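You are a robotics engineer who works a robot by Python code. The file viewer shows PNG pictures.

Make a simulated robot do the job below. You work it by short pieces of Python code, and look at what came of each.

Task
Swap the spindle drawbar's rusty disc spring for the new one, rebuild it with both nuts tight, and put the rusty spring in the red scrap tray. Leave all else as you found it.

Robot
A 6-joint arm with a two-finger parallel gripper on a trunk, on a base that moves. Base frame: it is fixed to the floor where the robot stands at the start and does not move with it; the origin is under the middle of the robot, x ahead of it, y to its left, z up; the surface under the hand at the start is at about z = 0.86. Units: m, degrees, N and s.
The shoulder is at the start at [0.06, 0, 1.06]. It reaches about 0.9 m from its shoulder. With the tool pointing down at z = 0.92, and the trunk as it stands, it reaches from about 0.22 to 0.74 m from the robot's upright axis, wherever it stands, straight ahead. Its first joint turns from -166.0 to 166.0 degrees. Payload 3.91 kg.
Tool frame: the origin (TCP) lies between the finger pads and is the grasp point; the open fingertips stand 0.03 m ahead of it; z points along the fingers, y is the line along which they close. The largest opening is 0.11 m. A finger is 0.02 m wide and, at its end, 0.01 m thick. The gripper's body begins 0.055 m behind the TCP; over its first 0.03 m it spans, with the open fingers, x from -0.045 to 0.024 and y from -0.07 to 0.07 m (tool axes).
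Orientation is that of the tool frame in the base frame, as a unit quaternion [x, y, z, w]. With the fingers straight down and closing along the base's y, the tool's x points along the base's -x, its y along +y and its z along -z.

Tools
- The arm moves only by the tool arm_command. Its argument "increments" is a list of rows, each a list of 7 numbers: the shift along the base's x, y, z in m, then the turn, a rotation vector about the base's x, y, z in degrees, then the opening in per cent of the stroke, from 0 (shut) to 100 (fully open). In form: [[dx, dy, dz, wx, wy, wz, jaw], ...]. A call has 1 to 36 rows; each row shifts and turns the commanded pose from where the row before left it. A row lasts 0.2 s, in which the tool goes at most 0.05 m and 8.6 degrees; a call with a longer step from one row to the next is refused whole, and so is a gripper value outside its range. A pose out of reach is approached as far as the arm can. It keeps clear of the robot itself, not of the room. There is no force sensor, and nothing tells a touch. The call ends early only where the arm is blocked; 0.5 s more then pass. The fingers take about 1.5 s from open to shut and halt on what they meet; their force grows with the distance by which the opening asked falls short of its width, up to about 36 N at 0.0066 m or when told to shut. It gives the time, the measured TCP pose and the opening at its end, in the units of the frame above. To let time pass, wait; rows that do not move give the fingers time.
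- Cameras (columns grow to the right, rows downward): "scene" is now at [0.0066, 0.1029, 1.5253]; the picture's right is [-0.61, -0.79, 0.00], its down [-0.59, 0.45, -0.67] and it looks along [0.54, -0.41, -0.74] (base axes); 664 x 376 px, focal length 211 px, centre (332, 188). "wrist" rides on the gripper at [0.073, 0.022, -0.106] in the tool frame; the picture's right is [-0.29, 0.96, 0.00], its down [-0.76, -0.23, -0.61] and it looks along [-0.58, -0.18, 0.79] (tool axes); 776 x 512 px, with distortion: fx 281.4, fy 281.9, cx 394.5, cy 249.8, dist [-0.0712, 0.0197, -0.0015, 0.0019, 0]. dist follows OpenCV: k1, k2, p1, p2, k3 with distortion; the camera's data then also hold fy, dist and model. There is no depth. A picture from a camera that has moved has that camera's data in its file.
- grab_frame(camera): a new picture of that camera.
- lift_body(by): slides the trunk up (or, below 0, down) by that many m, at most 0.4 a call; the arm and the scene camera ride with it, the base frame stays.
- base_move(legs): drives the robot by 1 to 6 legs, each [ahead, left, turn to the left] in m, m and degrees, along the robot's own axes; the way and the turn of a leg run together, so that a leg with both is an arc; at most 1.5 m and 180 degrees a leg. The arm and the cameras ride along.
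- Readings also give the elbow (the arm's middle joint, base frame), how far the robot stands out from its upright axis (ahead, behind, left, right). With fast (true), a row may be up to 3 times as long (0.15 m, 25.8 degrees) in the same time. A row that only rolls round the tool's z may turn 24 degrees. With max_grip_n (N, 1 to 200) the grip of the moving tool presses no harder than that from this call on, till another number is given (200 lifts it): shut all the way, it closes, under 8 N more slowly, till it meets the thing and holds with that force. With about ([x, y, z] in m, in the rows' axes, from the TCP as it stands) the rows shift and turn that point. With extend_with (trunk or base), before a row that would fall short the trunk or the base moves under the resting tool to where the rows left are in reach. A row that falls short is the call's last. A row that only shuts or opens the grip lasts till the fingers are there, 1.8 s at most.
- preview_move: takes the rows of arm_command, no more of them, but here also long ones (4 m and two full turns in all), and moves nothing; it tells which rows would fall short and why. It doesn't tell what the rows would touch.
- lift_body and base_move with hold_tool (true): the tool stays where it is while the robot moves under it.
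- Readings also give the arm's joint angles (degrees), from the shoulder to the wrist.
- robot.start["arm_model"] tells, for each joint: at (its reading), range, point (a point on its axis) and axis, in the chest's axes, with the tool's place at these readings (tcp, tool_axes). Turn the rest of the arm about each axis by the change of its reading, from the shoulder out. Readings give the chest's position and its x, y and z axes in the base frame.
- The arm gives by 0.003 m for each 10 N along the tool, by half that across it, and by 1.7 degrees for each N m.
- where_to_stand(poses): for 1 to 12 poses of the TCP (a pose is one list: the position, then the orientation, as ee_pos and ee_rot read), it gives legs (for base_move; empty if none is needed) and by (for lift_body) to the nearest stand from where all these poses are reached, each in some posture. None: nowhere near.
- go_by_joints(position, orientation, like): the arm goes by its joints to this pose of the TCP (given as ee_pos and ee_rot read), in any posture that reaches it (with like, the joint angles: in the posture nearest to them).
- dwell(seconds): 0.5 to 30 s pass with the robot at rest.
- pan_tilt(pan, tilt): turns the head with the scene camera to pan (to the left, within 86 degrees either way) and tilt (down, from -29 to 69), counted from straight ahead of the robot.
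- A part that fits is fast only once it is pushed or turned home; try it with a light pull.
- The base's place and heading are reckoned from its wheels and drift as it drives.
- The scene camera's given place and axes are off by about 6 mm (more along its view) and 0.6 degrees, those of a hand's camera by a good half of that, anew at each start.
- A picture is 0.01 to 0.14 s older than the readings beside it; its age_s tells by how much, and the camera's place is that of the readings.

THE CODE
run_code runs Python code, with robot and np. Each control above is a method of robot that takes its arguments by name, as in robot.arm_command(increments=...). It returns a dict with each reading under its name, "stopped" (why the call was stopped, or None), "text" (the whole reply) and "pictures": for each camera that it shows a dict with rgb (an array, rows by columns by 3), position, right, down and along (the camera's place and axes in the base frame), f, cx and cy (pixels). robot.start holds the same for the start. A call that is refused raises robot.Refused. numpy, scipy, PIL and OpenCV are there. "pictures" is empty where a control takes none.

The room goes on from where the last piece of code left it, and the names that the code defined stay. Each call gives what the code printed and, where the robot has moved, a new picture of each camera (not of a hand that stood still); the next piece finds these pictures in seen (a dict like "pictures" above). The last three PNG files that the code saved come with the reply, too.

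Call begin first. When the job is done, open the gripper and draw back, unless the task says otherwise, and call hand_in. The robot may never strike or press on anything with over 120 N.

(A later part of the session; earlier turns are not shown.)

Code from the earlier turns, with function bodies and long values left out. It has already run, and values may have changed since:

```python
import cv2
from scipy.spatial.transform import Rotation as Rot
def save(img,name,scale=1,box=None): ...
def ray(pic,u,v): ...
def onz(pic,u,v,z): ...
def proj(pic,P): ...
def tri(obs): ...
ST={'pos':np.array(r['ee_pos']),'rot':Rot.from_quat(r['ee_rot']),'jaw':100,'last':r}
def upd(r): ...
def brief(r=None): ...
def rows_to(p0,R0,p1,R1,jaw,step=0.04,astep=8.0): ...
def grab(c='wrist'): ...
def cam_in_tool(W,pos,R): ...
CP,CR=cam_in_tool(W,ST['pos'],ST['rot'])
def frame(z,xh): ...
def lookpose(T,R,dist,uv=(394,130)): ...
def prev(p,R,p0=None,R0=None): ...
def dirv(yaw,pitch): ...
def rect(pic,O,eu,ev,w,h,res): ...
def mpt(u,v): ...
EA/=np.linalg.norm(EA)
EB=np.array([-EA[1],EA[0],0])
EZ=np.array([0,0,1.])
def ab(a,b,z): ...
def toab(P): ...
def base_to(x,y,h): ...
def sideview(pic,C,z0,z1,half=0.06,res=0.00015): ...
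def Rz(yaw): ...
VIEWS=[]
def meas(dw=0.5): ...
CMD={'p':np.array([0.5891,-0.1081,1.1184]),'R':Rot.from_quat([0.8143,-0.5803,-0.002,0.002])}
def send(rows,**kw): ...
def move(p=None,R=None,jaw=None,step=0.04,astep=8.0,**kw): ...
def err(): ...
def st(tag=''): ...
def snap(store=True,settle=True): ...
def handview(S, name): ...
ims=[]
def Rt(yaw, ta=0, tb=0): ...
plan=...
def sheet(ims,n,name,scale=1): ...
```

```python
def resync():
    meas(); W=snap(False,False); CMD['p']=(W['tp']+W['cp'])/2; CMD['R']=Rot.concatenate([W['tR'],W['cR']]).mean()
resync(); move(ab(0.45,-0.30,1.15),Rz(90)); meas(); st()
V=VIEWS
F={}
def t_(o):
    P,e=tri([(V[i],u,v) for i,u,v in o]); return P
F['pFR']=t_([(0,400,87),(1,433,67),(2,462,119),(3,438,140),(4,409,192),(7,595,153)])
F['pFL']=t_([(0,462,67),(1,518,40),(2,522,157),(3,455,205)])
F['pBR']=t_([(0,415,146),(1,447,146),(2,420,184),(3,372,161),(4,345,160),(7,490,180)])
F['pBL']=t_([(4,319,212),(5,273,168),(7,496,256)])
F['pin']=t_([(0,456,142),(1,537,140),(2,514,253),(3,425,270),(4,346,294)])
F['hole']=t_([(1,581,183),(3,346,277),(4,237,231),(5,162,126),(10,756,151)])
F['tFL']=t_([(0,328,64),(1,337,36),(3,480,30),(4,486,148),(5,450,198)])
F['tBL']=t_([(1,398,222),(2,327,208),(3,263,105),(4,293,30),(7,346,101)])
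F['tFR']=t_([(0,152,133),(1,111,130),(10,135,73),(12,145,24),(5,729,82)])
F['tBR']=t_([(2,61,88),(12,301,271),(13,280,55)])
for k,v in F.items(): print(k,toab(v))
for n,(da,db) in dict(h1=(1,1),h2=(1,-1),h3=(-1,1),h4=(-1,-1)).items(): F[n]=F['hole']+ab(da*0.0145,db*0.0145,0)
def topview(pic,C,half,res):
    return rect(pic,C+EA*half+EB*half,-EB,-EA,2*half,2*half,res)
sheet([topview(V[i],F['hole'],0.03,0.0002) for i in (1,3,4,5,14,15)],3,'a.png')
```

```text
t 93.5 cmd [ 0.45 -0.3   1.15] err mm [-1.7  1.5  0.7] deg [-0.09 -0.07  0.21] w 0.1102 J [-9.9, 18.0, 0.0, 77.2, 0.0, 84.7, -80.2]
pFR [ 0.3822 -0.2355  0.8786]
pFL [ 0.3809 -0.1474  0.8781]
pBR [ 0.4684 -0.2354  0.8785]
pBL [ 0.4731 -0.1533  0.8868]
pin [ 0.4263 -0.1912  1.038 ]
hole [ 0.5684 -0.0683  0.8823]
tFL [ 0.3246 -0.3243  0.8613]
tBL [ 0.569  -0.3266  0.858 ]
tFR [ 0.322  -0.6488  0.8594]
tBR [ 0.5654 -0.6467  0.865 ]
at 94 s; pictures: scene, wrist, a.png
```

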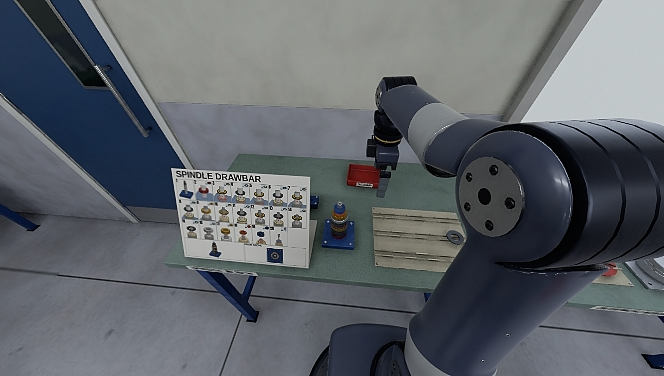

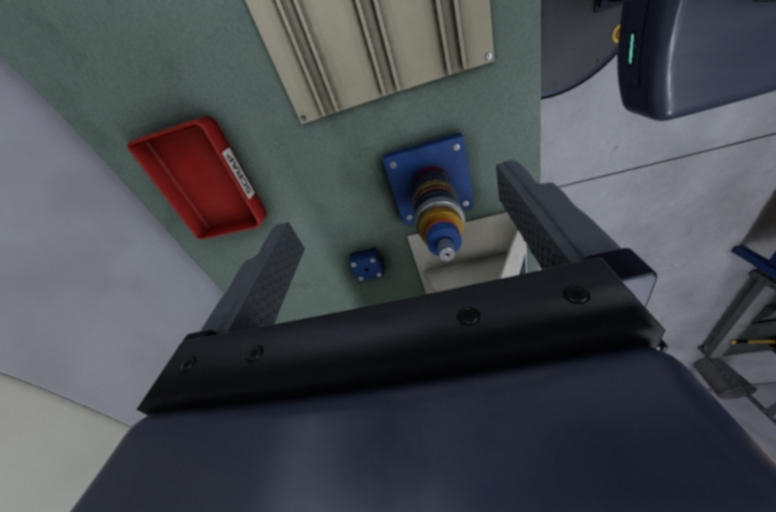

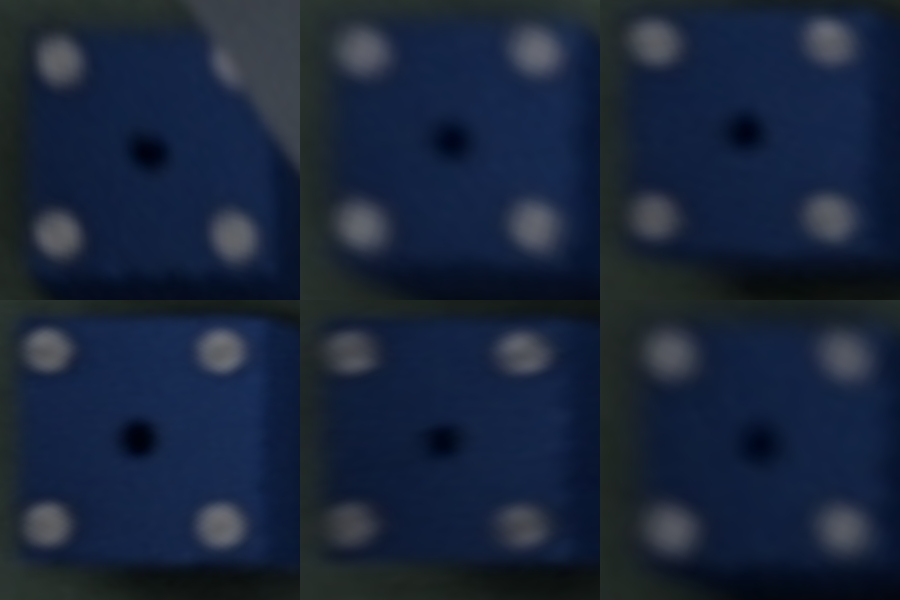

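```python
from scipy.optimize import least_squares
from scipy import ndimage as ndi
F['hole']=F['hole']+ab(0.001,0.001,0)
for n,(da,db) in dict(h1=(1,1),h2=(1,-1),h3=(-1,1),h4=(-1,-1)).items(): F[n]=F['hole']+ab(da*0.0174,db*0.0174,0.001)
F['pBL']=ab(0.469,-0.147,0.8785)
for k in ('tFL','tBL','tFR','tBR'): F[k][2]=0.861
def detect(pic,name,P,search=0.005):
    res=0.0002;half=0.014
    im=topview(pic,P,half,res).astype(np.float32)
    q=proj(pic,P)[0]
    d=P-pic['position']
    if d@pic['along']<0.03 or not(8<q[0]<768 and 8<q[1]<400): return None
    n=im.shape[0]; yy,xx=np.mgrid[-35:36,-35:36]; rr=np.hypot(xx,yy)*res
    if name[0]=='t':
        ch=im[...,2]/(im[...,0]+im[...,1]+1)*2; T=(rr<0.004).astype(np.float32); thr=0.7
    elif name=='pin':
        ch=-im.mean(2); yy,xx=np.mgrid[-22:23,-22:23]; rr=np.hypot(xx,yy)*res; T=(rr<0.0022).astype(np.float32); thr=0.8
    elif name=='hole':
        ch=-im[...,2]; T=(rr<0.0033).astype(np.float32); thr=0.8
    else:
        ch=im[...,0]/(im[...,2]+5); T=(rr<0.0045).astype(np.float32); thr=0.85
    T=cv2.GaussianBlur(T,(0,0),4)
    m=cv2.matchTemplate(np.ascontiguousarray(ch),T,cv2.TM_CCOEFF_NORMED)
    c=(m.shape[0]-1)/2; yy,xx=np.mgrid[:m.shape[0],:m.shape[1]]
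    m2=np.where(np.hypot(xx-c,yy-c)*res<search,m,-1)
    y,x=np.unravel_index(m2.argmax(),m.shape)
    if m2[y,x]<thr or np.hypot(x-c,y-c)*res>search-0.0003: return None
    dx=0.5*(m[y,x-1]-m[y,x+1])/(m[y,x-1]-2*m[y,x]+m[y,x+1]); dy=0.5*(m[y-1,x]-m[y+1,x])/(m[y-1,x]-2*m[y,x]+m[y+1,x])
    o=(T.shape[0]-1)/2
    Q=P+EA*half+EB*half-EB*(x+dx+o)*res-EA*(y+dy+o)*res
    return proj(pic,Q)[0],float(m[y,x])
K_=np.array([[281.4,0,394.5],[0,281.9,249.8],[0,0,1]]);D_=np.array(V[0]['dist'])
def mkpic(W,p,R,cp=None,cr=None):
    cp=CP2 if cp is None else cp; cr=CR2 if cr is None else cr
    M=R.as_matrix()@cr; o=dict(W); o.update(position=p+R.apply(cp),right=M[:,0],down=M[:,1],along=M[:,2]); return o
def getobs(pics,search):
    obs=[]
    for i,pc in enumerate(pics):
        for k,P in F.items():
            d=detect(pc,k,P,search)
            if d: obs.append((i,k,d[0],d[1]))
    return obs
def BA(obs):
    names=list(F); n=len(V)
    P0=[(v['tp']+v['cp'])/2 for v in V]; R0=[v['cR'] for v in V]
    def unpack(x):
        cp=CP+x[:3]*1e-3; cr=Rot.from_rotvec(x[3:6],degrees=True).as_matrix()@CR
        pts={k:F[k]+x[6+3*j:9+3*j]*1e-3 for j,k in enumerate(names)}
        y=x[6+3*len(names):].reshape(n,6)
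        pics=[mkpic(V[i],P0[i]+y[i,:3]*1e-3,Rot.from_rotvec(y[i,3:],degrees=True)*R0[i],cp,cr) for i in range(n)]
        return cp,cr,pts,y,pics
    def f(x):
        cp,cr,pts,y,pics=unpack(x); out=[]
        for i in range(n):
            o=[q for q in obs if q[0]==i]
            if o: out.append(((proj(pics[i],np.array([pts[q[1]] for q in o]))-np.array([q[2] for q in o]))/np.array([0.4 if q[1][0]=='t' else 0.25 for q in o])[:,None]).ravel())
        out.append((y[:,:3]/0.5).ravel()); out.append((y[:,3:]/0.08).ravel()); out.append(x[:3]/4); out.append(x[3:6]/0.4)
        return np.concatenate(out)
    s=least_squares(f,np.zeros(6+3*len(names)+6*n),loss='soft_l1',f_scale=2)
    cov=np.linalg.inv(s.jac.T@s.jac); print('mount',s.x[:6],'sd',np.sqrt(np.diag(cov))[:6])
    return unpack(s.x)
obs=getobs(V,0.006); print(len(obs))
CP2,CR2,pts,y,PICS=BA(obs); F.update(pts)
obs=getobs(PICS,0.003); print(len(obs))
CP2,CR2,pts,y,PICS=BA(obs); F.update(pts)
for k in F: 
    e=[np.linalg.norm(proj(PICS[i],F[k])[0]-q) for i,kk,q,s in obs if kk==k]
    print(k,toab(F[k]),len(e),np.round(np.mean(e),2) if e else None)
print(y.std(0))
for i,v in enumerate(V):
    Rm=Rot.from_matrix(np.stack([PICS[i]['right'],PICS[i]['down'],PICS[i]['along']],1)@CR2.T); pm=PICS[i]['position']-Rm.apply(CP2)
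    print(i,np.round(toab(pm-v['cmdp'])*1e3,1),np.round(toab((Rm*v['cmdR'].inv()).as_rotvec(degrees=True)),2))
```

```text
94
mount [-2.5957  1.8321  3.9298  0.2465 -0.1362 -0.1085] sd [0.4647 0.3642 1.5966 0.0479 0.0765 0.1173]
95
code18:61: RuntimeWarning: invalid value encountered in sqrt
  cov=np.linalg.inv(s.jac.T@s.jac); print('mount',s.x[:6],'sd',np.sqrt(np.diag(cov))[:6])
mount [-2.6903  1.7938  4.2257  0.2491 -0.1338 -0.1076] sd [0.4539 0.3563 1.5431 0.0477 0.0767 0.1114]
pFR [ 0.3824 -0.2349  0.8801] 9 0.13
pFL [ 0.3824 -0.1489  0.8806] 5 0.09
pBR [ 0.4686 -0.2353  0.8808] 13 0.12
pBL [ 0.4687 -0.1491  0.8804] 6 0.07
pin [ 0.4253 -0.192   1.0388] 6 0.07
hole [ 0.5661 -0.0717  0.8857] 9 0.13
tFL [ 0.3271 -0.3242  0.8639] 9 0.15
tBL [ 0.5637 -0.3245  0.8638] 9 0.15
tFR [ 0.327  -0.6413  0.864 ] 5 0.14
tBR [ 0.5647 -0.6422  0.8632] 4 0.16
h1 [0.5968 0.0011 0.8238] 1 0.0
h2 [ 0.5834 -0.0888  0.8864] 6 0.11
h3 [ 0.5494 -0.0545  0.886 ] 3 0.07
h4 [ 0.5492 -0.0889  0.8865] 10 0.07
[0.2104 0.2983 0.3489 0.0354 0.0211 0.03  ]
0 [-0.5  0.7  0.4] [-0.09  0.1   0.22]
1 [-0.3  0.3  1.3] [-0.1   0.09  0.21]
2 [0.9 0.8 0.9] [ 0.02 -0.2   0.29]
3 [0.9 1.5 0.9] [0.19 0.08 0.24]
4 [-0.2  0.8  1. ] [0.36 0.13 0.36]
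5 [-0.2 -0.2  0.6] [0.1  0.12 0.11]
6 [1.5 0.5 0.4] [0.01 0.18 0.19]
7 [ 0.2 -0.3  1.2] [ 0.14 -0.29  0.12]
8 [0.4 1.  2.6] [ 0.05 -0.19  0.01]
9 [0.1 0.2 0.6] [ 0.22 -0.43  0.34]
10 [ 0.4 -0.3  1.2] [-0.28  0.08 -0.09]
11 [-0.2  0.7  1.7] [-0.23  0.23  0.13]
12 [-0.5 -1.1  1.8] [-0.17 -0.09 -0.04]
13 [ 0.8 -0.9  0.3] [ 0.3  -0.19  0.14]
14 [ 1.4 -0.1 -1.5] [-1.82 -1.44 -7.11]
15 [ 2.2 -0.6 -1.3] [-1.68  0.23 -7.27]
at 94 s; pictures: none, as the robot has not moved
```

```python
F['h1']=ab(0.5834,-0.0545,0.8863)
AX=ab(0.4254,-0.1920,0); HO=ab(0.5662,-0.0717,0)
PINF=F.pop('pin')
def locate(W,verbose=True,extra=None):
    """refine tool pose from fixed screws + readings"""
    p0=(W['tp']+W['cp'])/2; R0=W['cR']
    x=np.zeros(6); obs=[]
    for it in range(2):
        pc=mkpic(W,p0+x[:3]*1e-3,Rot.from_rotvec(x[3:],degrees=True)*R0)
        obs=[]
        for k,P in F.items():
            d=detect(pc,k,P,0.004 if it==0 else 0.002)
            if d: obs.append((k,d[0]))
        def f(x):
            pc=mkpic(W,p0+x[:3]*1e-3,Rot.from_rotvec(x[3:],degrees=True)*R0)
            o=[x[:3]/0.5,x[3:]/0.07]
            if obs: o.append(((proj(pc,np.array([F[k] for k,_ in obs]))-np.array([q for _,q in obs]))/0.2).ravel())
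            return np.concatenate(o)
        x=least_squares(f,x,loss='soft_l1',f_scale=2).x
    p=p0+x[:3]*1e-3; R=Rot.from_rotvec(x[3:],degrees=True)*R0
    pc=mkpic(W,p,R); pc['p']=p; pc['R']=R; pc['nobs']=len(obs)
    if verbose: print('loc',toab(p),'-cmd',np.round(toab(p-W['cmdp'])*1e3,1),np.round(toab((R*W['cmdR'].inv()).as_rotvec(degrees=True)),2),[k for k,_ in obs],'w',W['w'])
    return pc
def look(verbose=True): return locate(snap(False),verbose)
def jaw(j,**kw): return send([[0,0,0,0,0,0,j]],**kw)
move(ab(0.44,-0.46,0.97),Rz(90))
FV=[]
for j in (100,70,40,15,0):
    jaw(j); W=snap(False); FV.append(W); print(j,W['w'])
ims=[]
for W in FV:
    pc=mkpic(W,np.zeros(3),Rot.identity()); w=W['w']/2
    s=4; im=cv2.resize(W['rgb'][140:290,250:560],None,fx=s,fy=s,interpolation=cv2.INTER_CUBIC)
    im=np.clip(im.astype(float)*1.5,0,255).astype(np.uint8)
    for sg in (1,-1):
        pts=np.array([[0.01,sg*w,0.0],[0.01,sg*w,0.03],[-0.01,sg*w,0.03],[-0.01,sg*w,0.0]])
        q=(proj(pc,pts)-[250,140]+0.5)*s-0.5
        cv2.polylines(im,[np.round(q).astype(np.int32)],False,(255,0,0),1)
    ims.append(im)
sheet(ims[:2],1,'a.png');sheet(ims[2:4],1,'b.png');sheet(ims[4:],1,'c.png')
```

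```text
100 0.1102
70 0.0771
40 0.0441
15 0.0159
0 0.0
at 101 s; pictures: scene, wrist, a.png, b.png, c.png
```

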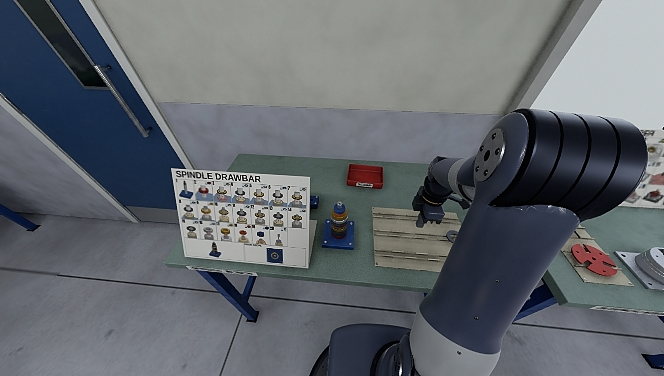

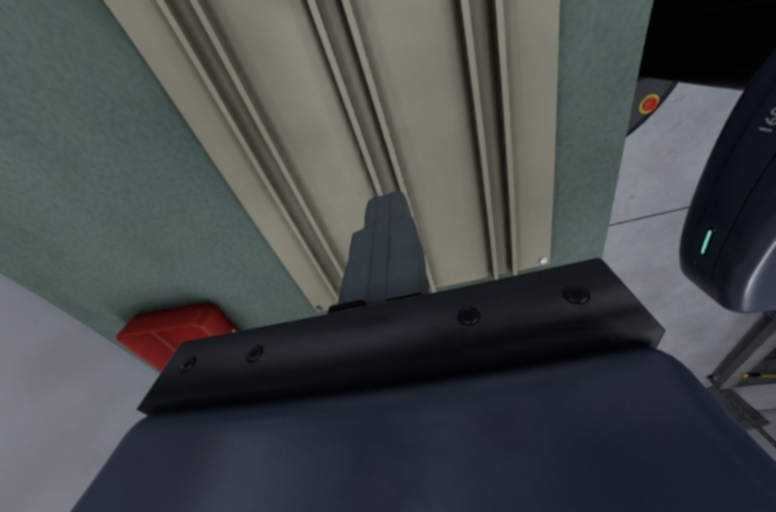

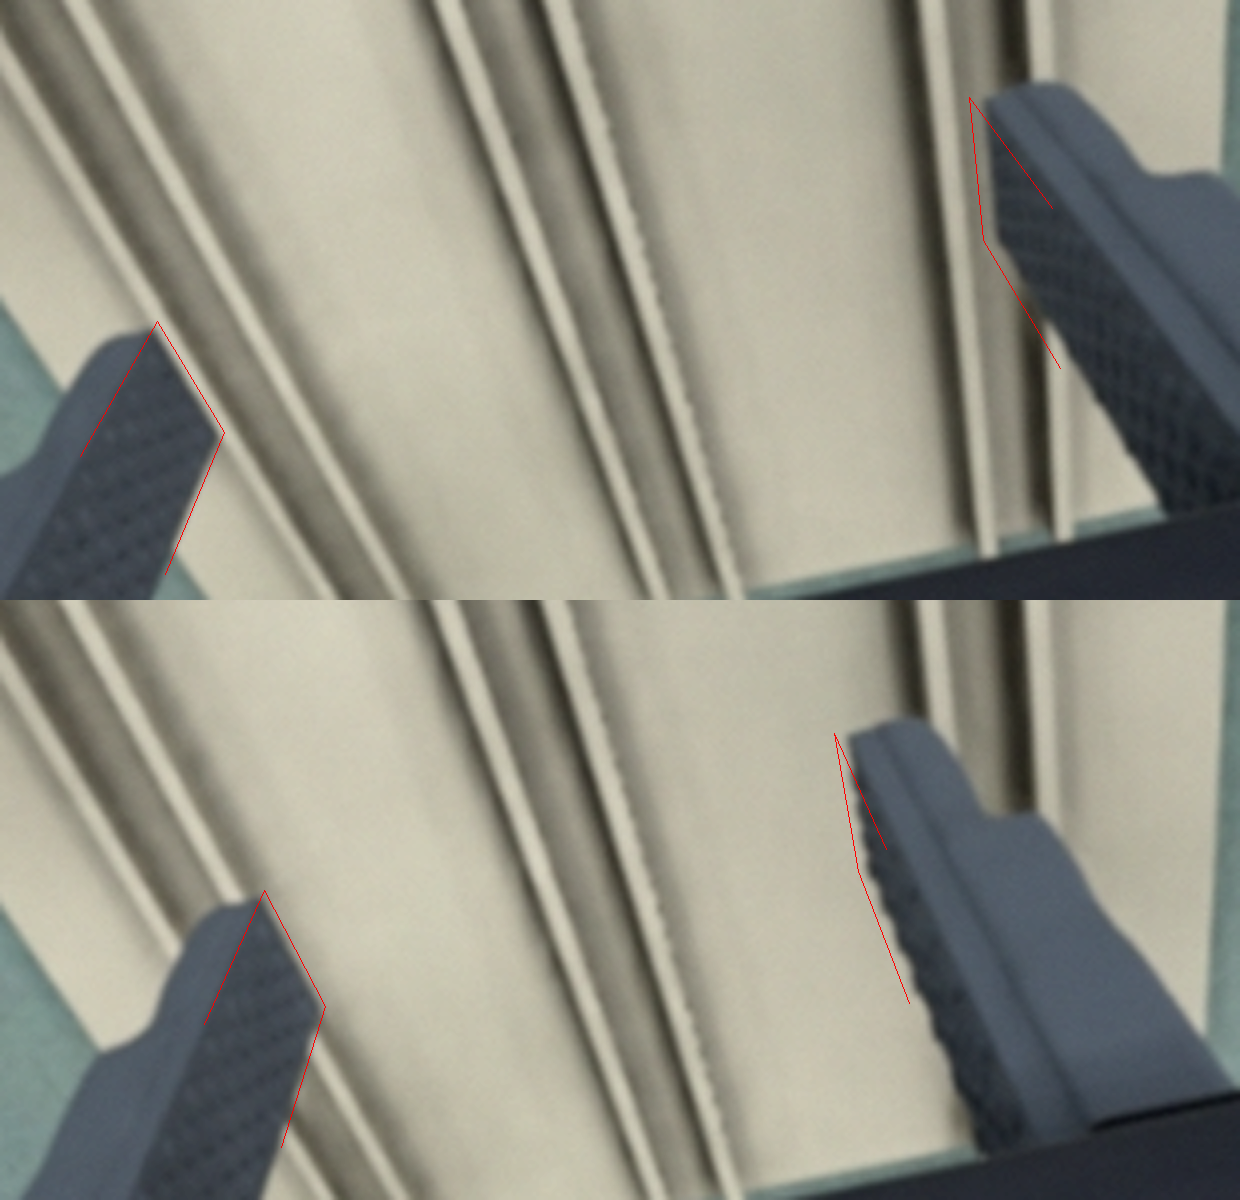

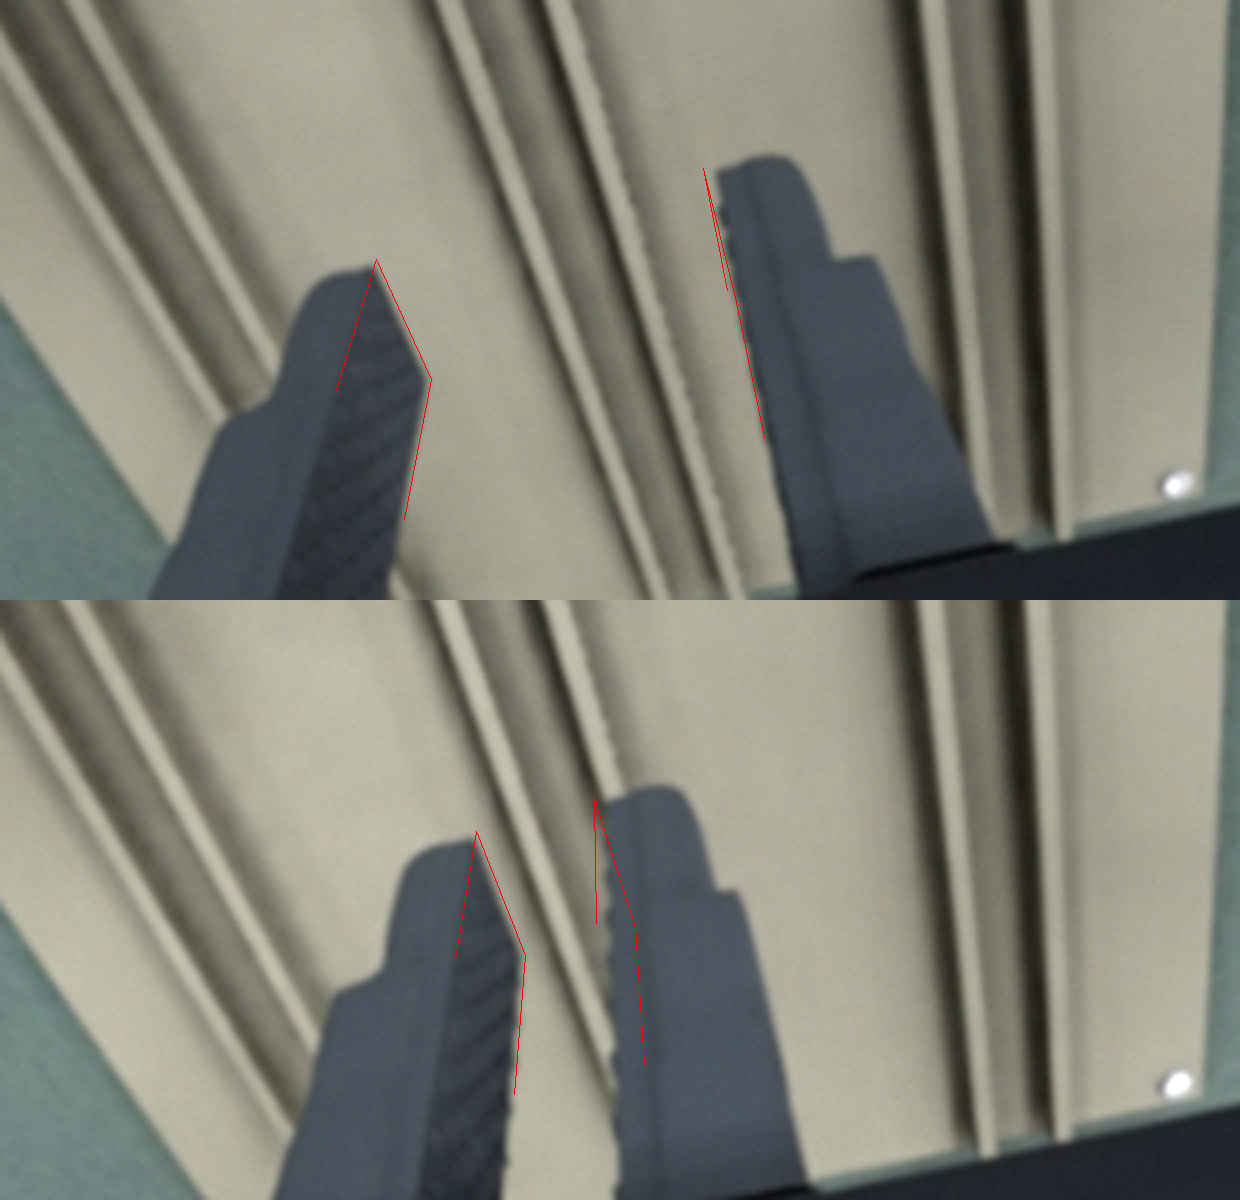

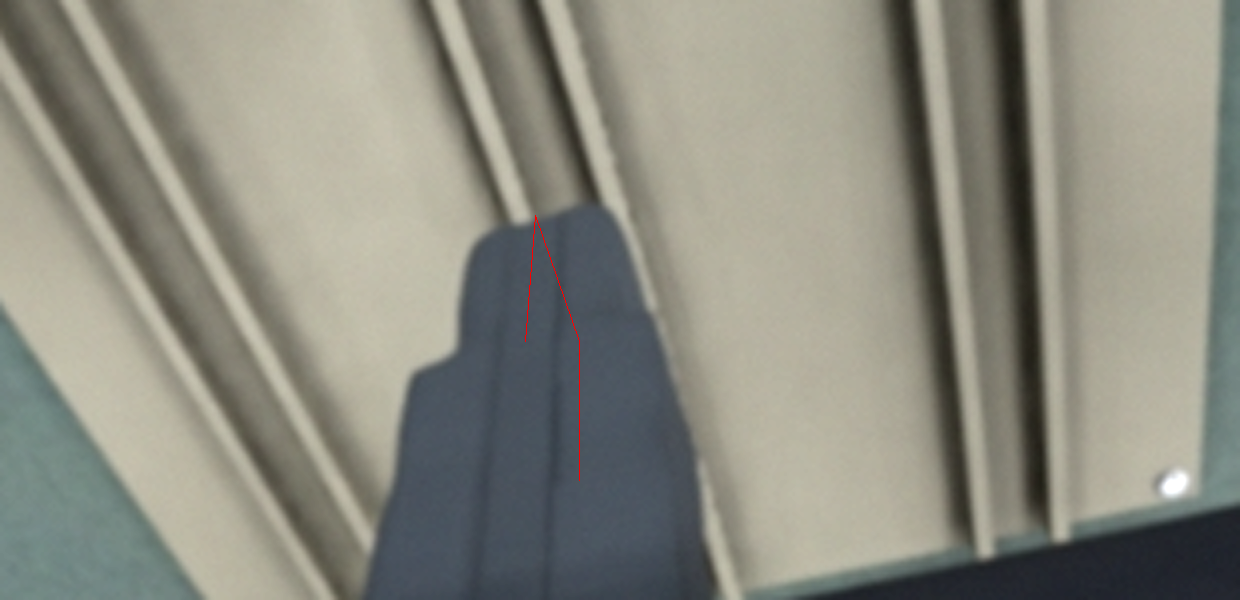

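```python
D=[(0.1102,-1,1,153,328),(0.1102,-1,-1,219,435),(0.1102,1,1,985,102),(0.1102,1,-1,1000,243),(0.0771,-1,1,259,298),(0.0771,-1,-1,320,408),(0.0771,1,1,848,135),(0.0441,-1,1,372,267),(0.0441,-1,-1,426,381),(0.0441,1,1,716,172),(0.0159,-1,1,472,238),(0.0159,-1,-1,520,357),(0.0159,1,1,605,202)]
TC=mkpic(FV[0],np.zeros(3),Rot.identity())
def f(x):
    P=np.array([[x[0]+sx*x[4],x[1]+sy*(w/2*1e3+x[3]),x[2]] for w,sy,sx,u,v in D])*1e-3
    return (proj(TC,P)-np.array([[(u+.5)/4-.5+250,(v+.5)/4-.5+140] for w,sy,sx,u,v in D])).ravel()
s=least_squares(f,[0,0,30,0,10]);print(s.x,np.abs(s.fun).max(),np.sqrt(np.diag(np.linalg.inv(s.jac.T@s.jac)))*0.3)
jaw(100)
SV=[]
for z in (1.03,0.985):
    R=Rt(90,50,0)   # camera to the right of the spindle, tool pointing left and down
    camp=AX+ab(0.0,-0.215,z)
    p=camp-R.apply(CP2); print(toab(p),toab(R.apply([0,0,1])),prev(p,R,CMD['p'],CMD['R']))
```

```text
[-0.0388  0.5158 28.8145  0.9916  9.6683] 0.9774275759936586 [0.1811 0.0682 0.3281 0.0959 0.0569]
[ 0.45   -0.2838  1.0186] [-0.      0.766  -0.6428] every row is in reach
[ 0.45   -0.2838  0.9736] [-0.      0.766  -0.6428] every row is in reach
at 103 s; pictures: scene, wrist
```

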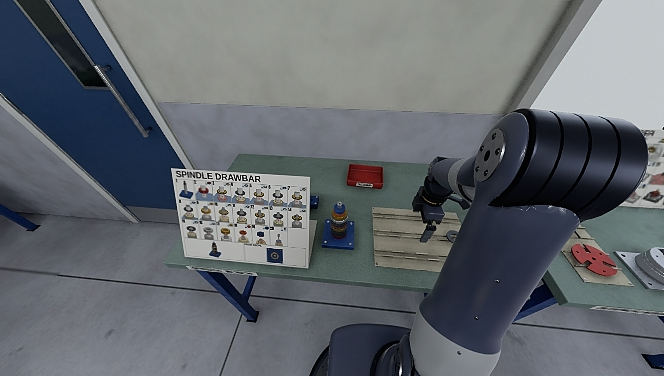

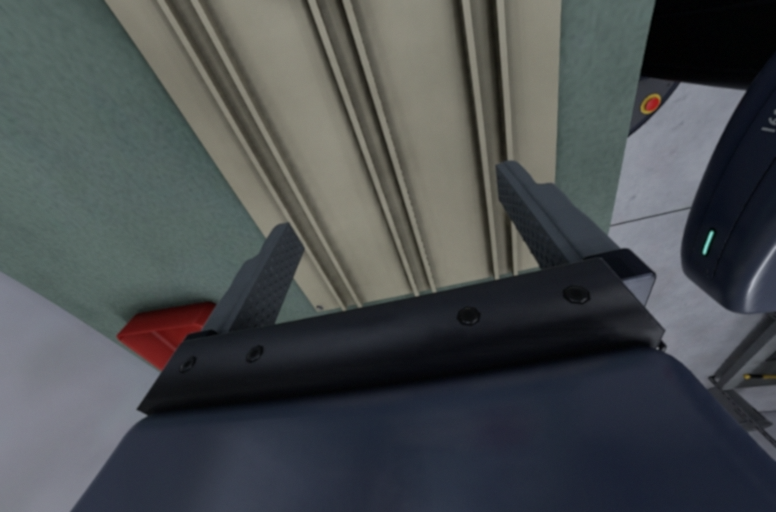

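```python
import inspect
F['pin']=PINF
_CP=CP.copy()
def BA2(obs):
    names=list(F); n=len(V)
    P0=[(v['tp']+v['cp'])/2 for v in V]; R0=[v['cR'] for v in V]
    def unpack(x):
        cp=CP+x[:3]*1e-3; cr=Rot.from_rotvec(x[3:6],degrees=True).as_matrix()@CR
        pts={k:F[k]+x[6+3*j:9+3*j]*1e-3 for j,k in enumerate(names)}
        y=x[6+3*len(names):-2].reshape(n,6)
        pics=[mkpic(V[i],P0[i]+y[i,:3]*1e-3,Rot.from_rotvec(y[i,3:],degrees=True)*R0[i],cp,cr) for i in range(n)]
        return cp,cr,pts,y,pics
    def f(x):
        cp,cr,pts,y,pics=unpack(x); out=[]
        for i in range(n):
            o=[q for q in obs if q[0]==i]
            if o: out.append(((proj(pics[i],np.array([pts[q[1]] for q in o]))-np.array([q[2] for q in o]))/0.2).ravel())
        tc=mkpic(V[0],np.zeros(3),Rot.identity(),cp,cr)
        P=np.array([[sx*9.67,sy*(w/2*1e3+x[-1]),29.5+x[-2]] for w,sy,sx,u,v in D])*1e-3
        out.append((proj(tc,P)-np.array([[(u+.5)/4-.5+250,(v+.5)/4-.5+140] for w,sy,sx,u,v in D])).ravel()/0.7)
        out.append((y[:,:3]/0.5).ravel()); out.append((y[:,3:]/0.06).ravel()); out.append(x[:3]/4); out.append(x[3:6]/0.4); out.append([x[-2]/0.5])
        return np.concatenate(out)
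    s=least_squares(f,np.zeros(6+3*len(names)+6*n+2),loss='soft_l1',f_scale=2)
    print('mount',s.x[:6],s.x[-2:])
    return unpack(s.x)
obs=getobs(PICS,0.002)
CP2,CR2,pts,y,PICS=BA2(obs); F.update(pts)
for k in F: print(k,toab(F[k]))
PINF=F.pop('pin')
AX=(F['pFR']+F['pFL']+F['pBR']+F['pBL'])/4; print('AX',toab(AX)); AX[2]=0
HO=(F['h1']+F['h2']+F['h3']+F['h4'])/4; print('HO',toab(HO)); HO[2]=0
def sidegrid(pc,C,z0,z1,half=0.04,res=0.0001,gain=1.4,rad=None):
    d=np.array([C[0],C[1],0])-pc['position'];d[2]=0;d/=np.linalg.norm(d)
    C2=np.array([C[0],C[1],0])-(rad or 0)*d
    e=np.array([d[1],-d[0],0])
    im=rect(pc,C2+z1*EZ-e*half,e,-EZ,2*half,z1-z0,res)
    im=np.clip(im.astype(float)*gain,0,255).astype(np.uint8)
    for zz in np.arange(np.ceil(z0*1000),z1*1000):
        yy=int(round((z1-zz/1000)/res)); L=30 if zz%5==0 else 12
        cv2.line(im,(0,yy),(L,yy),(255,255,0),1)
        if zz%5==0:
            cv2.putText(im,'%d'%zz,(33,yy+5),0,0.5,(255,255,0),1); xc=int(half/res); cv2.line(im,(xc-8,yy),(xc+8,yy),(0,255,0),1)
    return im
R=Rt(90,50,0)
SV=[]
for z in (1.02,0.975):
    camp=AX+ab(-0.024,-0.175,z); p=camp-R.apply(CP2)
    if z==1.02: move(p+ab(0,-0.06,0.02),R)
    move(p,R); SV.append(look())
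save(sidegrid(SV[0],AX,0.965,1.05),'a.png'); save(sidegrid(SV[1],AX,0.925,1.01,rad=0.028),'b.png')
```

```text
mount [-2.5851  1.3631  4.721   0.2306 -0.1366 -0.1226] [-0.0046  1.0182]
pFR [ 0.3825 -0.235   0.8797]
pFL [ 0.3825 -0.149   0.8801]
pBR [ 0.4687 -0.2354  0.8803]
pBL [ 0.4688 -0.1491  0.8799]
hole [ 0.5661 -0.0718  0.8852]
tFL [ 0.3273 -0.3242  0.8634]
tBL [ 0.5638 -0.3245  0.8632]
tFR [ 0.3271 -0.6415  0.8634]
tBR [ 0.5652 -0.6428  0.8622]
h1 [ 0.5789 -0.0733  0.9065]
h2 [ 0.5834 -0.0889  0.886 ]
h3 [ 0.5495 -0.0546  0.8856]
h4 [ 0.5492 -0.089   0.8861]
pin [ 0.4255 -0.1922  1.0383]
AX [ 0.4256 -0.1921  0.88  ]
HO [ 0.5653 -0.0764  0.8911]
loc [ 0.4224 -0.245   1.0082] -cmd [-3.5 -0.8 -0.8] [ 0.24 -0.15 -0.01] ['pFL', 'pBR', 'hole', 'h4'] w 0.1096
loc [ 0.4226 -0.2441  0.9634] -cmd [-3.2  0.1 -0.6] [ 0.24 -0.16  0.03] ['pFR', 'pFL', 'pBR'] w 0.1096
at 107 s; pictures: scene, wrist, a.png, b.png
```

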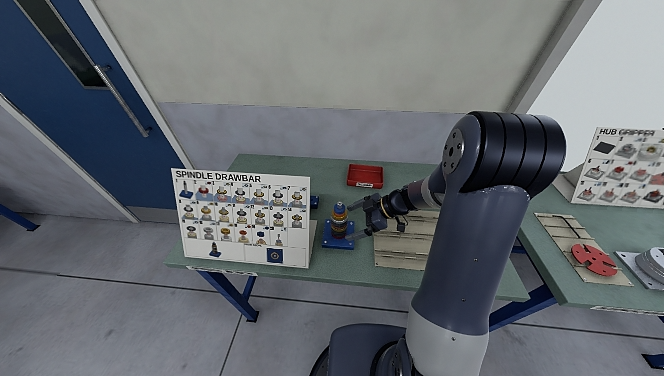

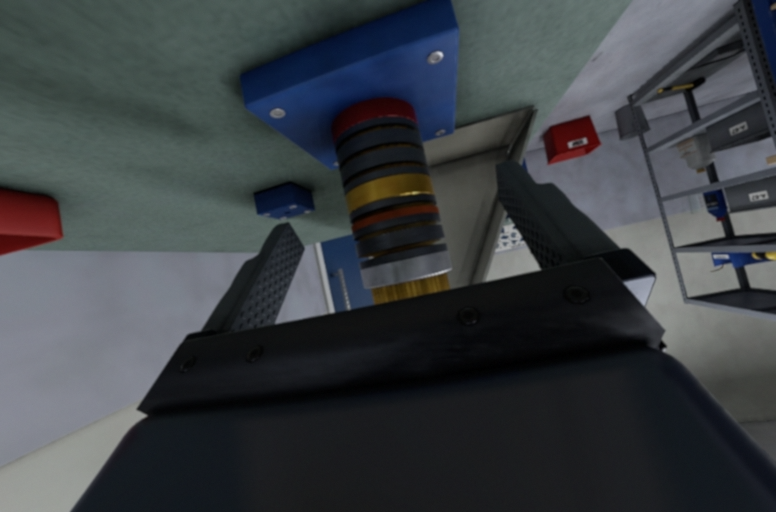

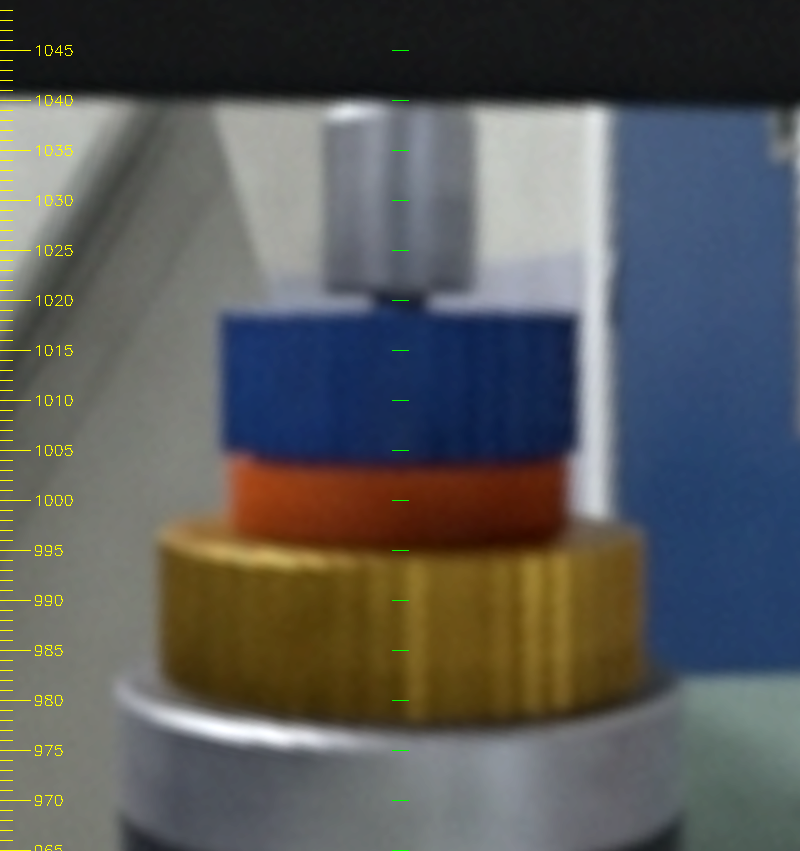

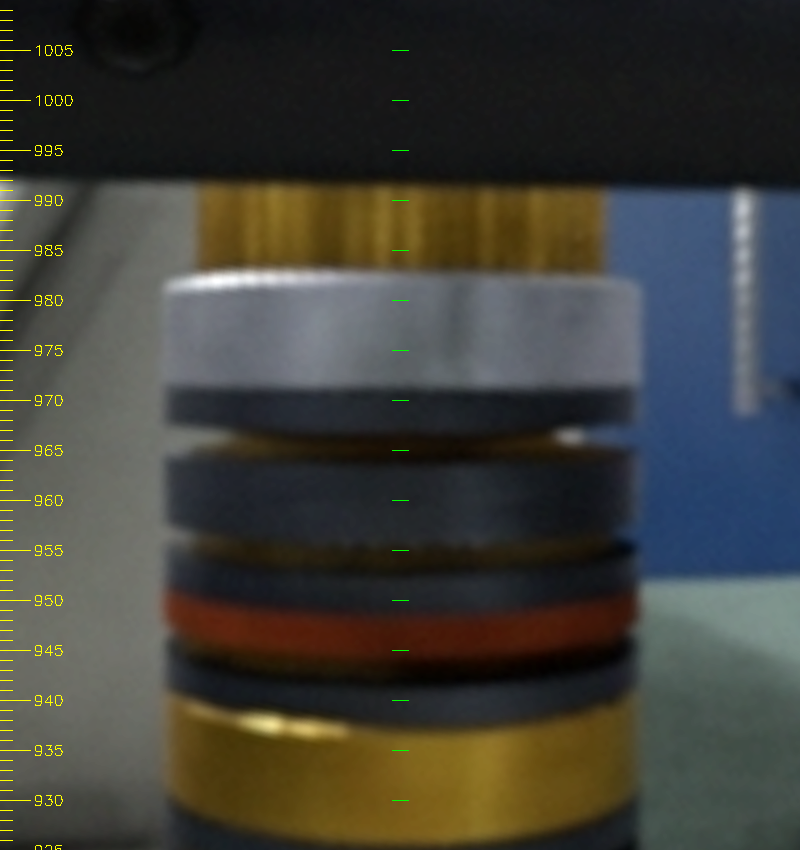

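```python
F['h1']=F['h2']+F['h3']-F['h4']; HO=(F['h2']+F['h3']+F['hole']*2)/4; HO[2]=0; print(toab(HO))
TIP=0.0295
# profile across the rails at given height, from views with different a
def prof(pc,z,b0,b1,a0,a1):
    im=rect(pc,ab(a0,b0,z),EA,EB,a1-a0,b1-b0,0.0002).astype(float).mean((0,2)); return im
import matplotlib; 
ims=[]
for i in (10,12,13,11,1):
    print(i,toab(PICS[i]['position']))
    im=rect(PICS[i],ab(0.32,-0.50,0.876),EA,EB,0.26,0.02,0.0002).copy()
    ims.append(im)
im=np.vstack(ims); im=np.vstack([np.zeros((30,im.shape[1],3),np.uint8),im])
for k in range(320,580,10):
    x=int((k-320)*5); cv2.line(im,(x,15),(x,30),(255,255,0),1); cv2.putText(im,str(k),(x-14,12),0,0.45,(255,255,0),1)
save(im,'a.png')
sheet([topview(PICS[i],ab(0.447,-0.60,0.882),0.05,0.0002) for i in (10,12,13,11,1,0)],3,'b.png')
```

```text
[ 0.5663 -0.0718  0.    ]
Traceback (most recent call last):
  File "code22", line 7, in <module>
    import matplotlib;
    ^^^^^^^^^^^^^^^^^
ModuleNotFoundError: No module named 'matplotlib'
at 107 s; pictures: none, as the robot has not moved
```

```python
ims=[]
for i in (10,12,13,11,1):
    print(i,toab(PICS[i]['position']))
    im=rect(PICS[i],ab(0.32,-0.50,0.876),EA,EB,0.26,0.02,0.0002).copy()
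    ims.append(im)
im=np.vstack(ims); im=np.vstack([np.zeros((30,im.shape[1],3),np.uint8),im])
for k in range(320,580,10):
    x=int((k-320)*5); cv2.line(im,(x,15),(x,30),(255,255,0),1); cv2.putText(im,str(k),(x-14,12),0,0.45,(255,255,0),1)
save(im,'a.png')
sheet([topview(PICS[i],ab(0.447,-0.60,0.882),0.05,0.0002)[:500,:500] for i in (10,12,13,11,1,0)],3,'b.png')
```

```text
10 [ 0.3802 -0.3953  1.1625]
12 [ 0.3889 -0.4765  1.1028]
13 [ 0.4362 -0.5237  1.2161]
11 [ 0.3934 -0.3793  1.2027]
1 [ 0.3494 -0.2654  1.2226]
at 107 s; pictures: a.png, b.png
```

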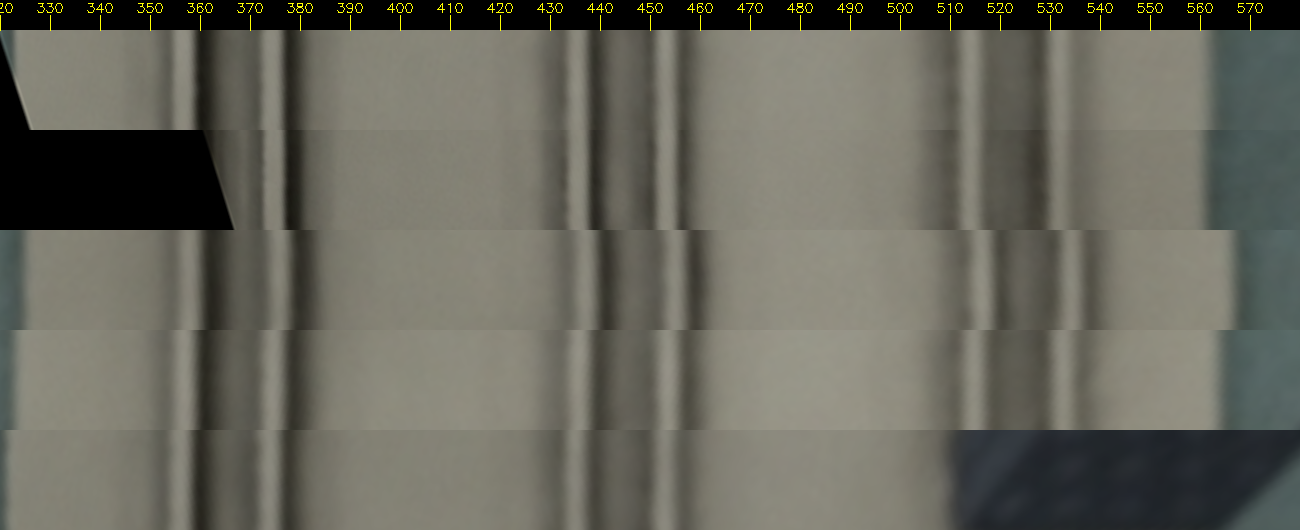

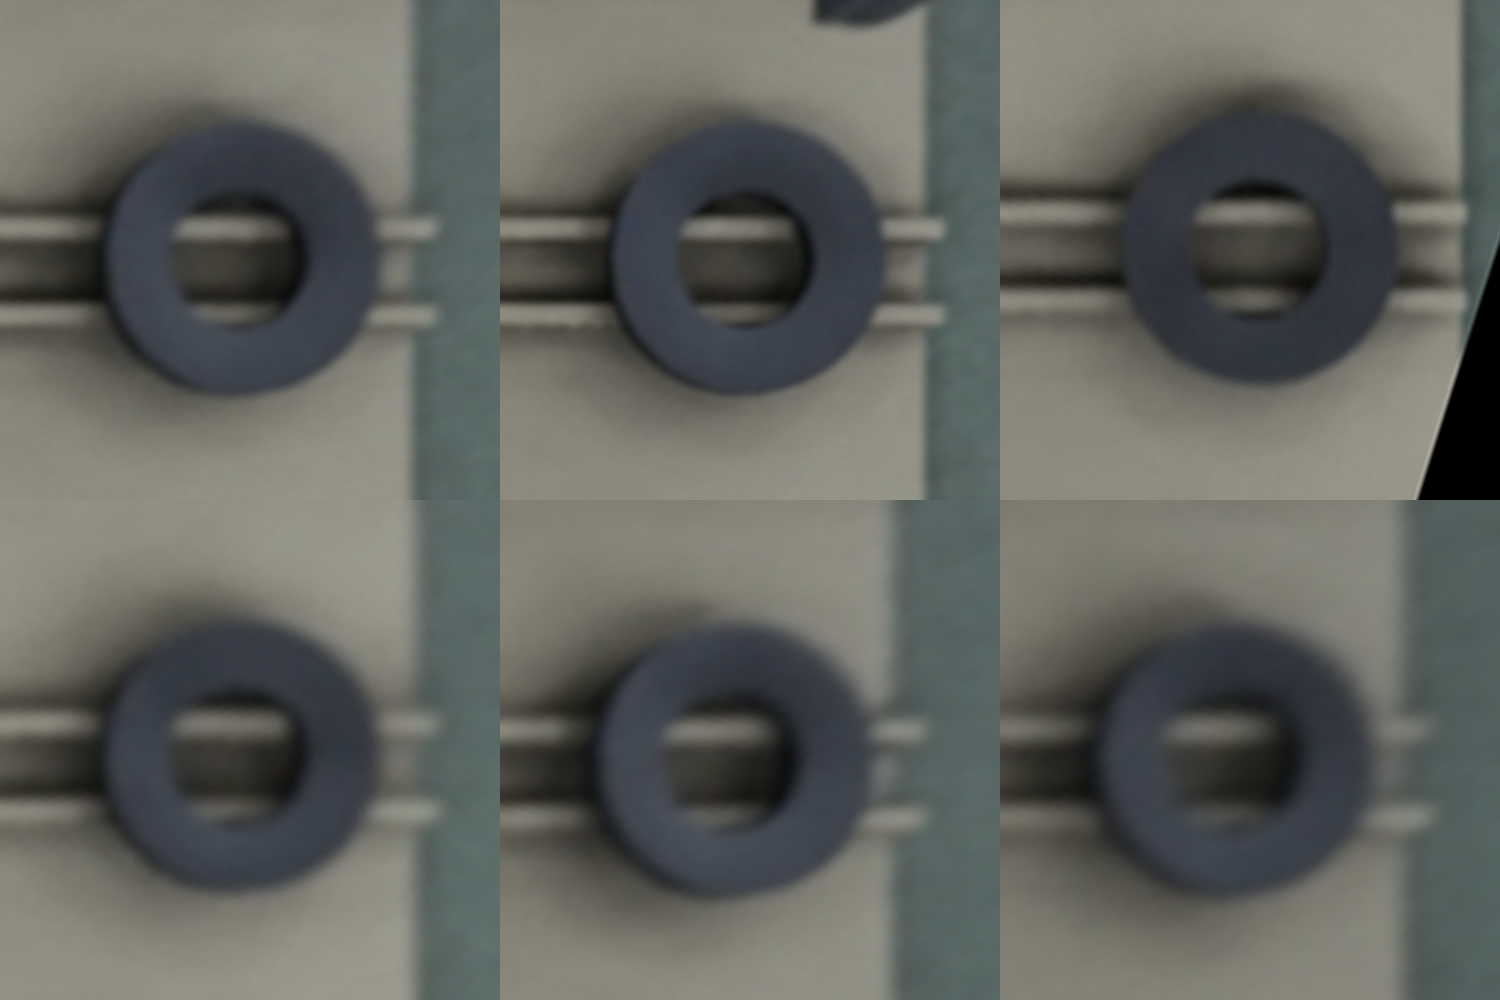

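```python
move(CMD['p']+ab(0,-0.07,0.03))
move(ab(0.446,-0.40,1.02),Rz(90)); a=look(); st()
move(ab(0.446,-0.56,0.98),Rz(90)); NV=[look()]; st()
move(ab(0.446,-0.60,0.98),Rz(0)); NV.append(look()); st()
R=Rt(0,0,-45)
print(toab(R.apply([0,0,1])))
camp=ab(0.275,-0.58,0.955); p=camp-R.apply(CP2); print(toab(p)); t=prev(p,R,CMD['p'],CMD['R']); print(t)
```

```text
loc [ 0.4436 -0.3986  1.0191] -cmd [-2.4  1.4 -0.9] [ 0.05 -0.21 -0.05] ['pFR', 'pBR'] w 0.1096
 t 110.5 cmd [ 0.446 -0.4    1.02 ] err mm [-2.8  1.3 -1.4] deg [-0.03 -0.16 -0.04] w 0.1096 J [4.1, 23.8, 0.0, 93.4, 0.1, 62.6, -94.1]
loc [ 0.443  -0.5614  0.9795] -cmd [-3.  -1.4 -0.5] [ 0.08 -0.06 -0.08] ['tBR'] w 0.1096
 t 112.6 cmd [ 0.446 -0.56   0.98 ] err mm [-3.  -0.8 -1.3] deg [ 0.13 -0.19  0.05] w 0.1096 J [25.2, 32.7, 0.0, 88.2, 0.2, 59.0, -115.2]
loc [ 0.4446 -0.6006  0.9794] -cmd [-1.4 -0.6 -0.6] [0.11 0.06 0.08] ['tBL', 'tBR'] w 0.1096
 t 115.8 cmd [ 0.446 -0.6    0.98 ] err mm [-2.4 -0.3 -0.9] deg [0.25 0.07 0.12] w 0.1096 J [29.5, 35.4, 0.0, 83.8, 0.1, 61.0, -29.7]
[ 0.7071 -0.     -0.7071]
[ 0.3965 -0.6042  0.9333]
every row is in reach
at 116 s; pictures: scene, wrist
```

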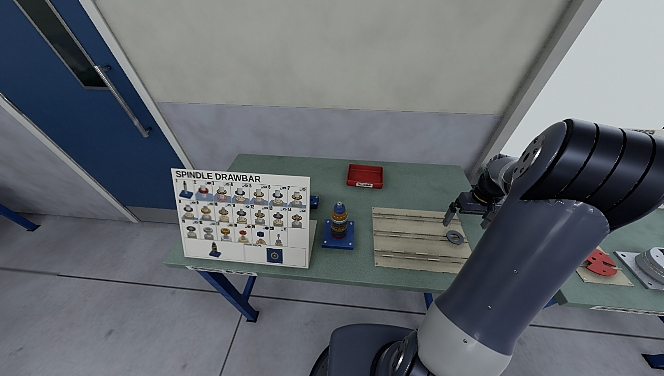

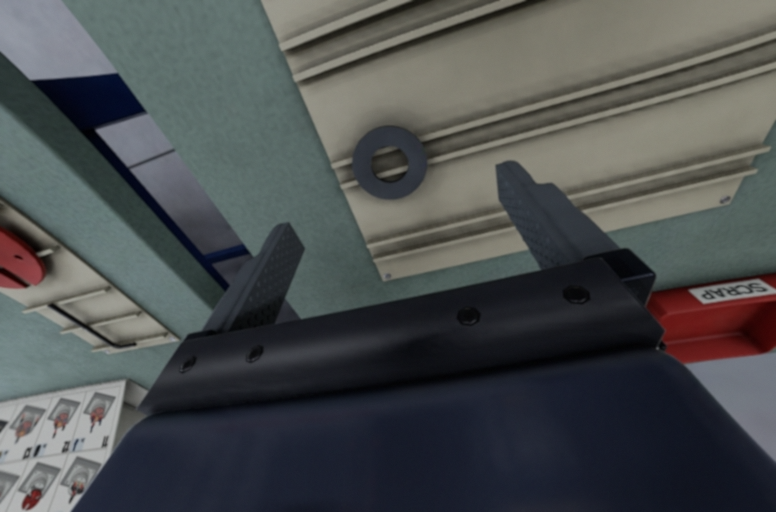

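```python
CMD['p']=CMD['p']+ab(-0.0025,0,-0.0007)
move(p,R); NV.append(look()); st()
def edge_pts(pc,C,z,r0,dr=0.003,angs=None,sign=0,chan=None,res=0.0001):
    """radial edge search on the plane z around centre C; returns angles, points(3D), strength"""
    angs=np.radians(np.arange(0,360,4)) if angs is None else np.radians(angs)
    rr=np.arange(r0-dr,r0+dr,res)
    U=np.cos(angs)[:,None]*EA+np.sin(angs)[:,None]*EB
    C=np.array([C[0],C[1],z])
    P=C+U[:,None,:]*rr[None,:,None]
    q=proj(pc,P.reshape(-1,3)).reshape(len(angs),len(rr),2).astype(np.float32)
    im=cv2.remap(pc['rgb'].astype(np.float32),q[...,0],q[...,1],cv2.INTER_CUBIC)
    g=ndi.gaussian_filter1d(im,3,axis=1,order=1)
    s=np.linalg.norm(g,axis=2) if chan is None else (g@np.array(chan,float))
    s[:,:5]=0;s[:,-5:]=0
    k=s.argmax(1)
    return angs,C+U*rr[k][:,None],s.max(1)
def fitcirc(P,r=None):
    A=np.array([toab(q)[:2] for q in P]); c=A.mean(0)
    if r is None:
        s=least_squares(lambda x:(np.linalg.norm(A-x[:2],axis=1)-x[2])*1e3,[c[0],c[1],np.linalg.norm(A-c,axis=1).mean()],loss='cauchy',f_scale=0.2); return s.x,np.median(np.abs(s.fun))
    s=least_squares(lambda x:(np.linalg.norm(A-x[:2],axis=1)-r)*1e3,c,loss='cauchy',f_scale=0.2); return np.r_[s.x,r],np.median(np.abs(s.fun))
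NC=ab(0.447,-0.602,0)
for z in (0.882,0.885,0.888,0.891):
    out=[]
    for pc in (NV[0],NV[1],PICS[12],PICS[10]):
        _,P,s=edge_pts(pc,NC,z,0.028,0.006); out.append(fitcirc(P)[0])
    print(z,np.round(np.array(out).ravel()*1e3,1))
save(sidegrid(NV[2],NC,0.86,0.91,half=0.06),'a.png')
sheet([topview(pc,NC+0.887*EZ,0.04,0.00015)[:530,:530] for pc in NV],3,'b.png')
```

```text
loc [ 0.398  -0.6067  0.9336] -cmd [ 1.5 -2.5  0.2] [-0.2  -0.24 -0.02] [] w 0.1096
 t 118.0 cmd [ 0.3965 -0.6042  0.9333] err mm [ 0.8 -2.2 -0. ] deg [-0.19 -0.19  0.04] w 0.1096 J [47.7, 32.8, 0.0, 116.9, 96.4, 31.8, -135.3]
0.882 [ 446.6 -604.5   27.4  444.8 -602.1   27.6  445.6 -599.8   27.4  445.5 -598.9   27.4]
0.885 [ 446.2 -604.9   27.   443.7 -601.8   27.3  444.8 -598.2   27.   444.9 -596.9   27.2]
0.888 [ 445.8 -605.4   26.6  442.7 -601.4   26.8  444.4 -596.7   26.8  446.1 -598.1   29.6]
0.891 [ 445.4 -605.7   26.2  441.8 -600.8   26.5  444.5 -599.1   29.7  445.6 -603.2   24.5]
at 118 s; pictures: scene, wrist, a.png, b.png
```

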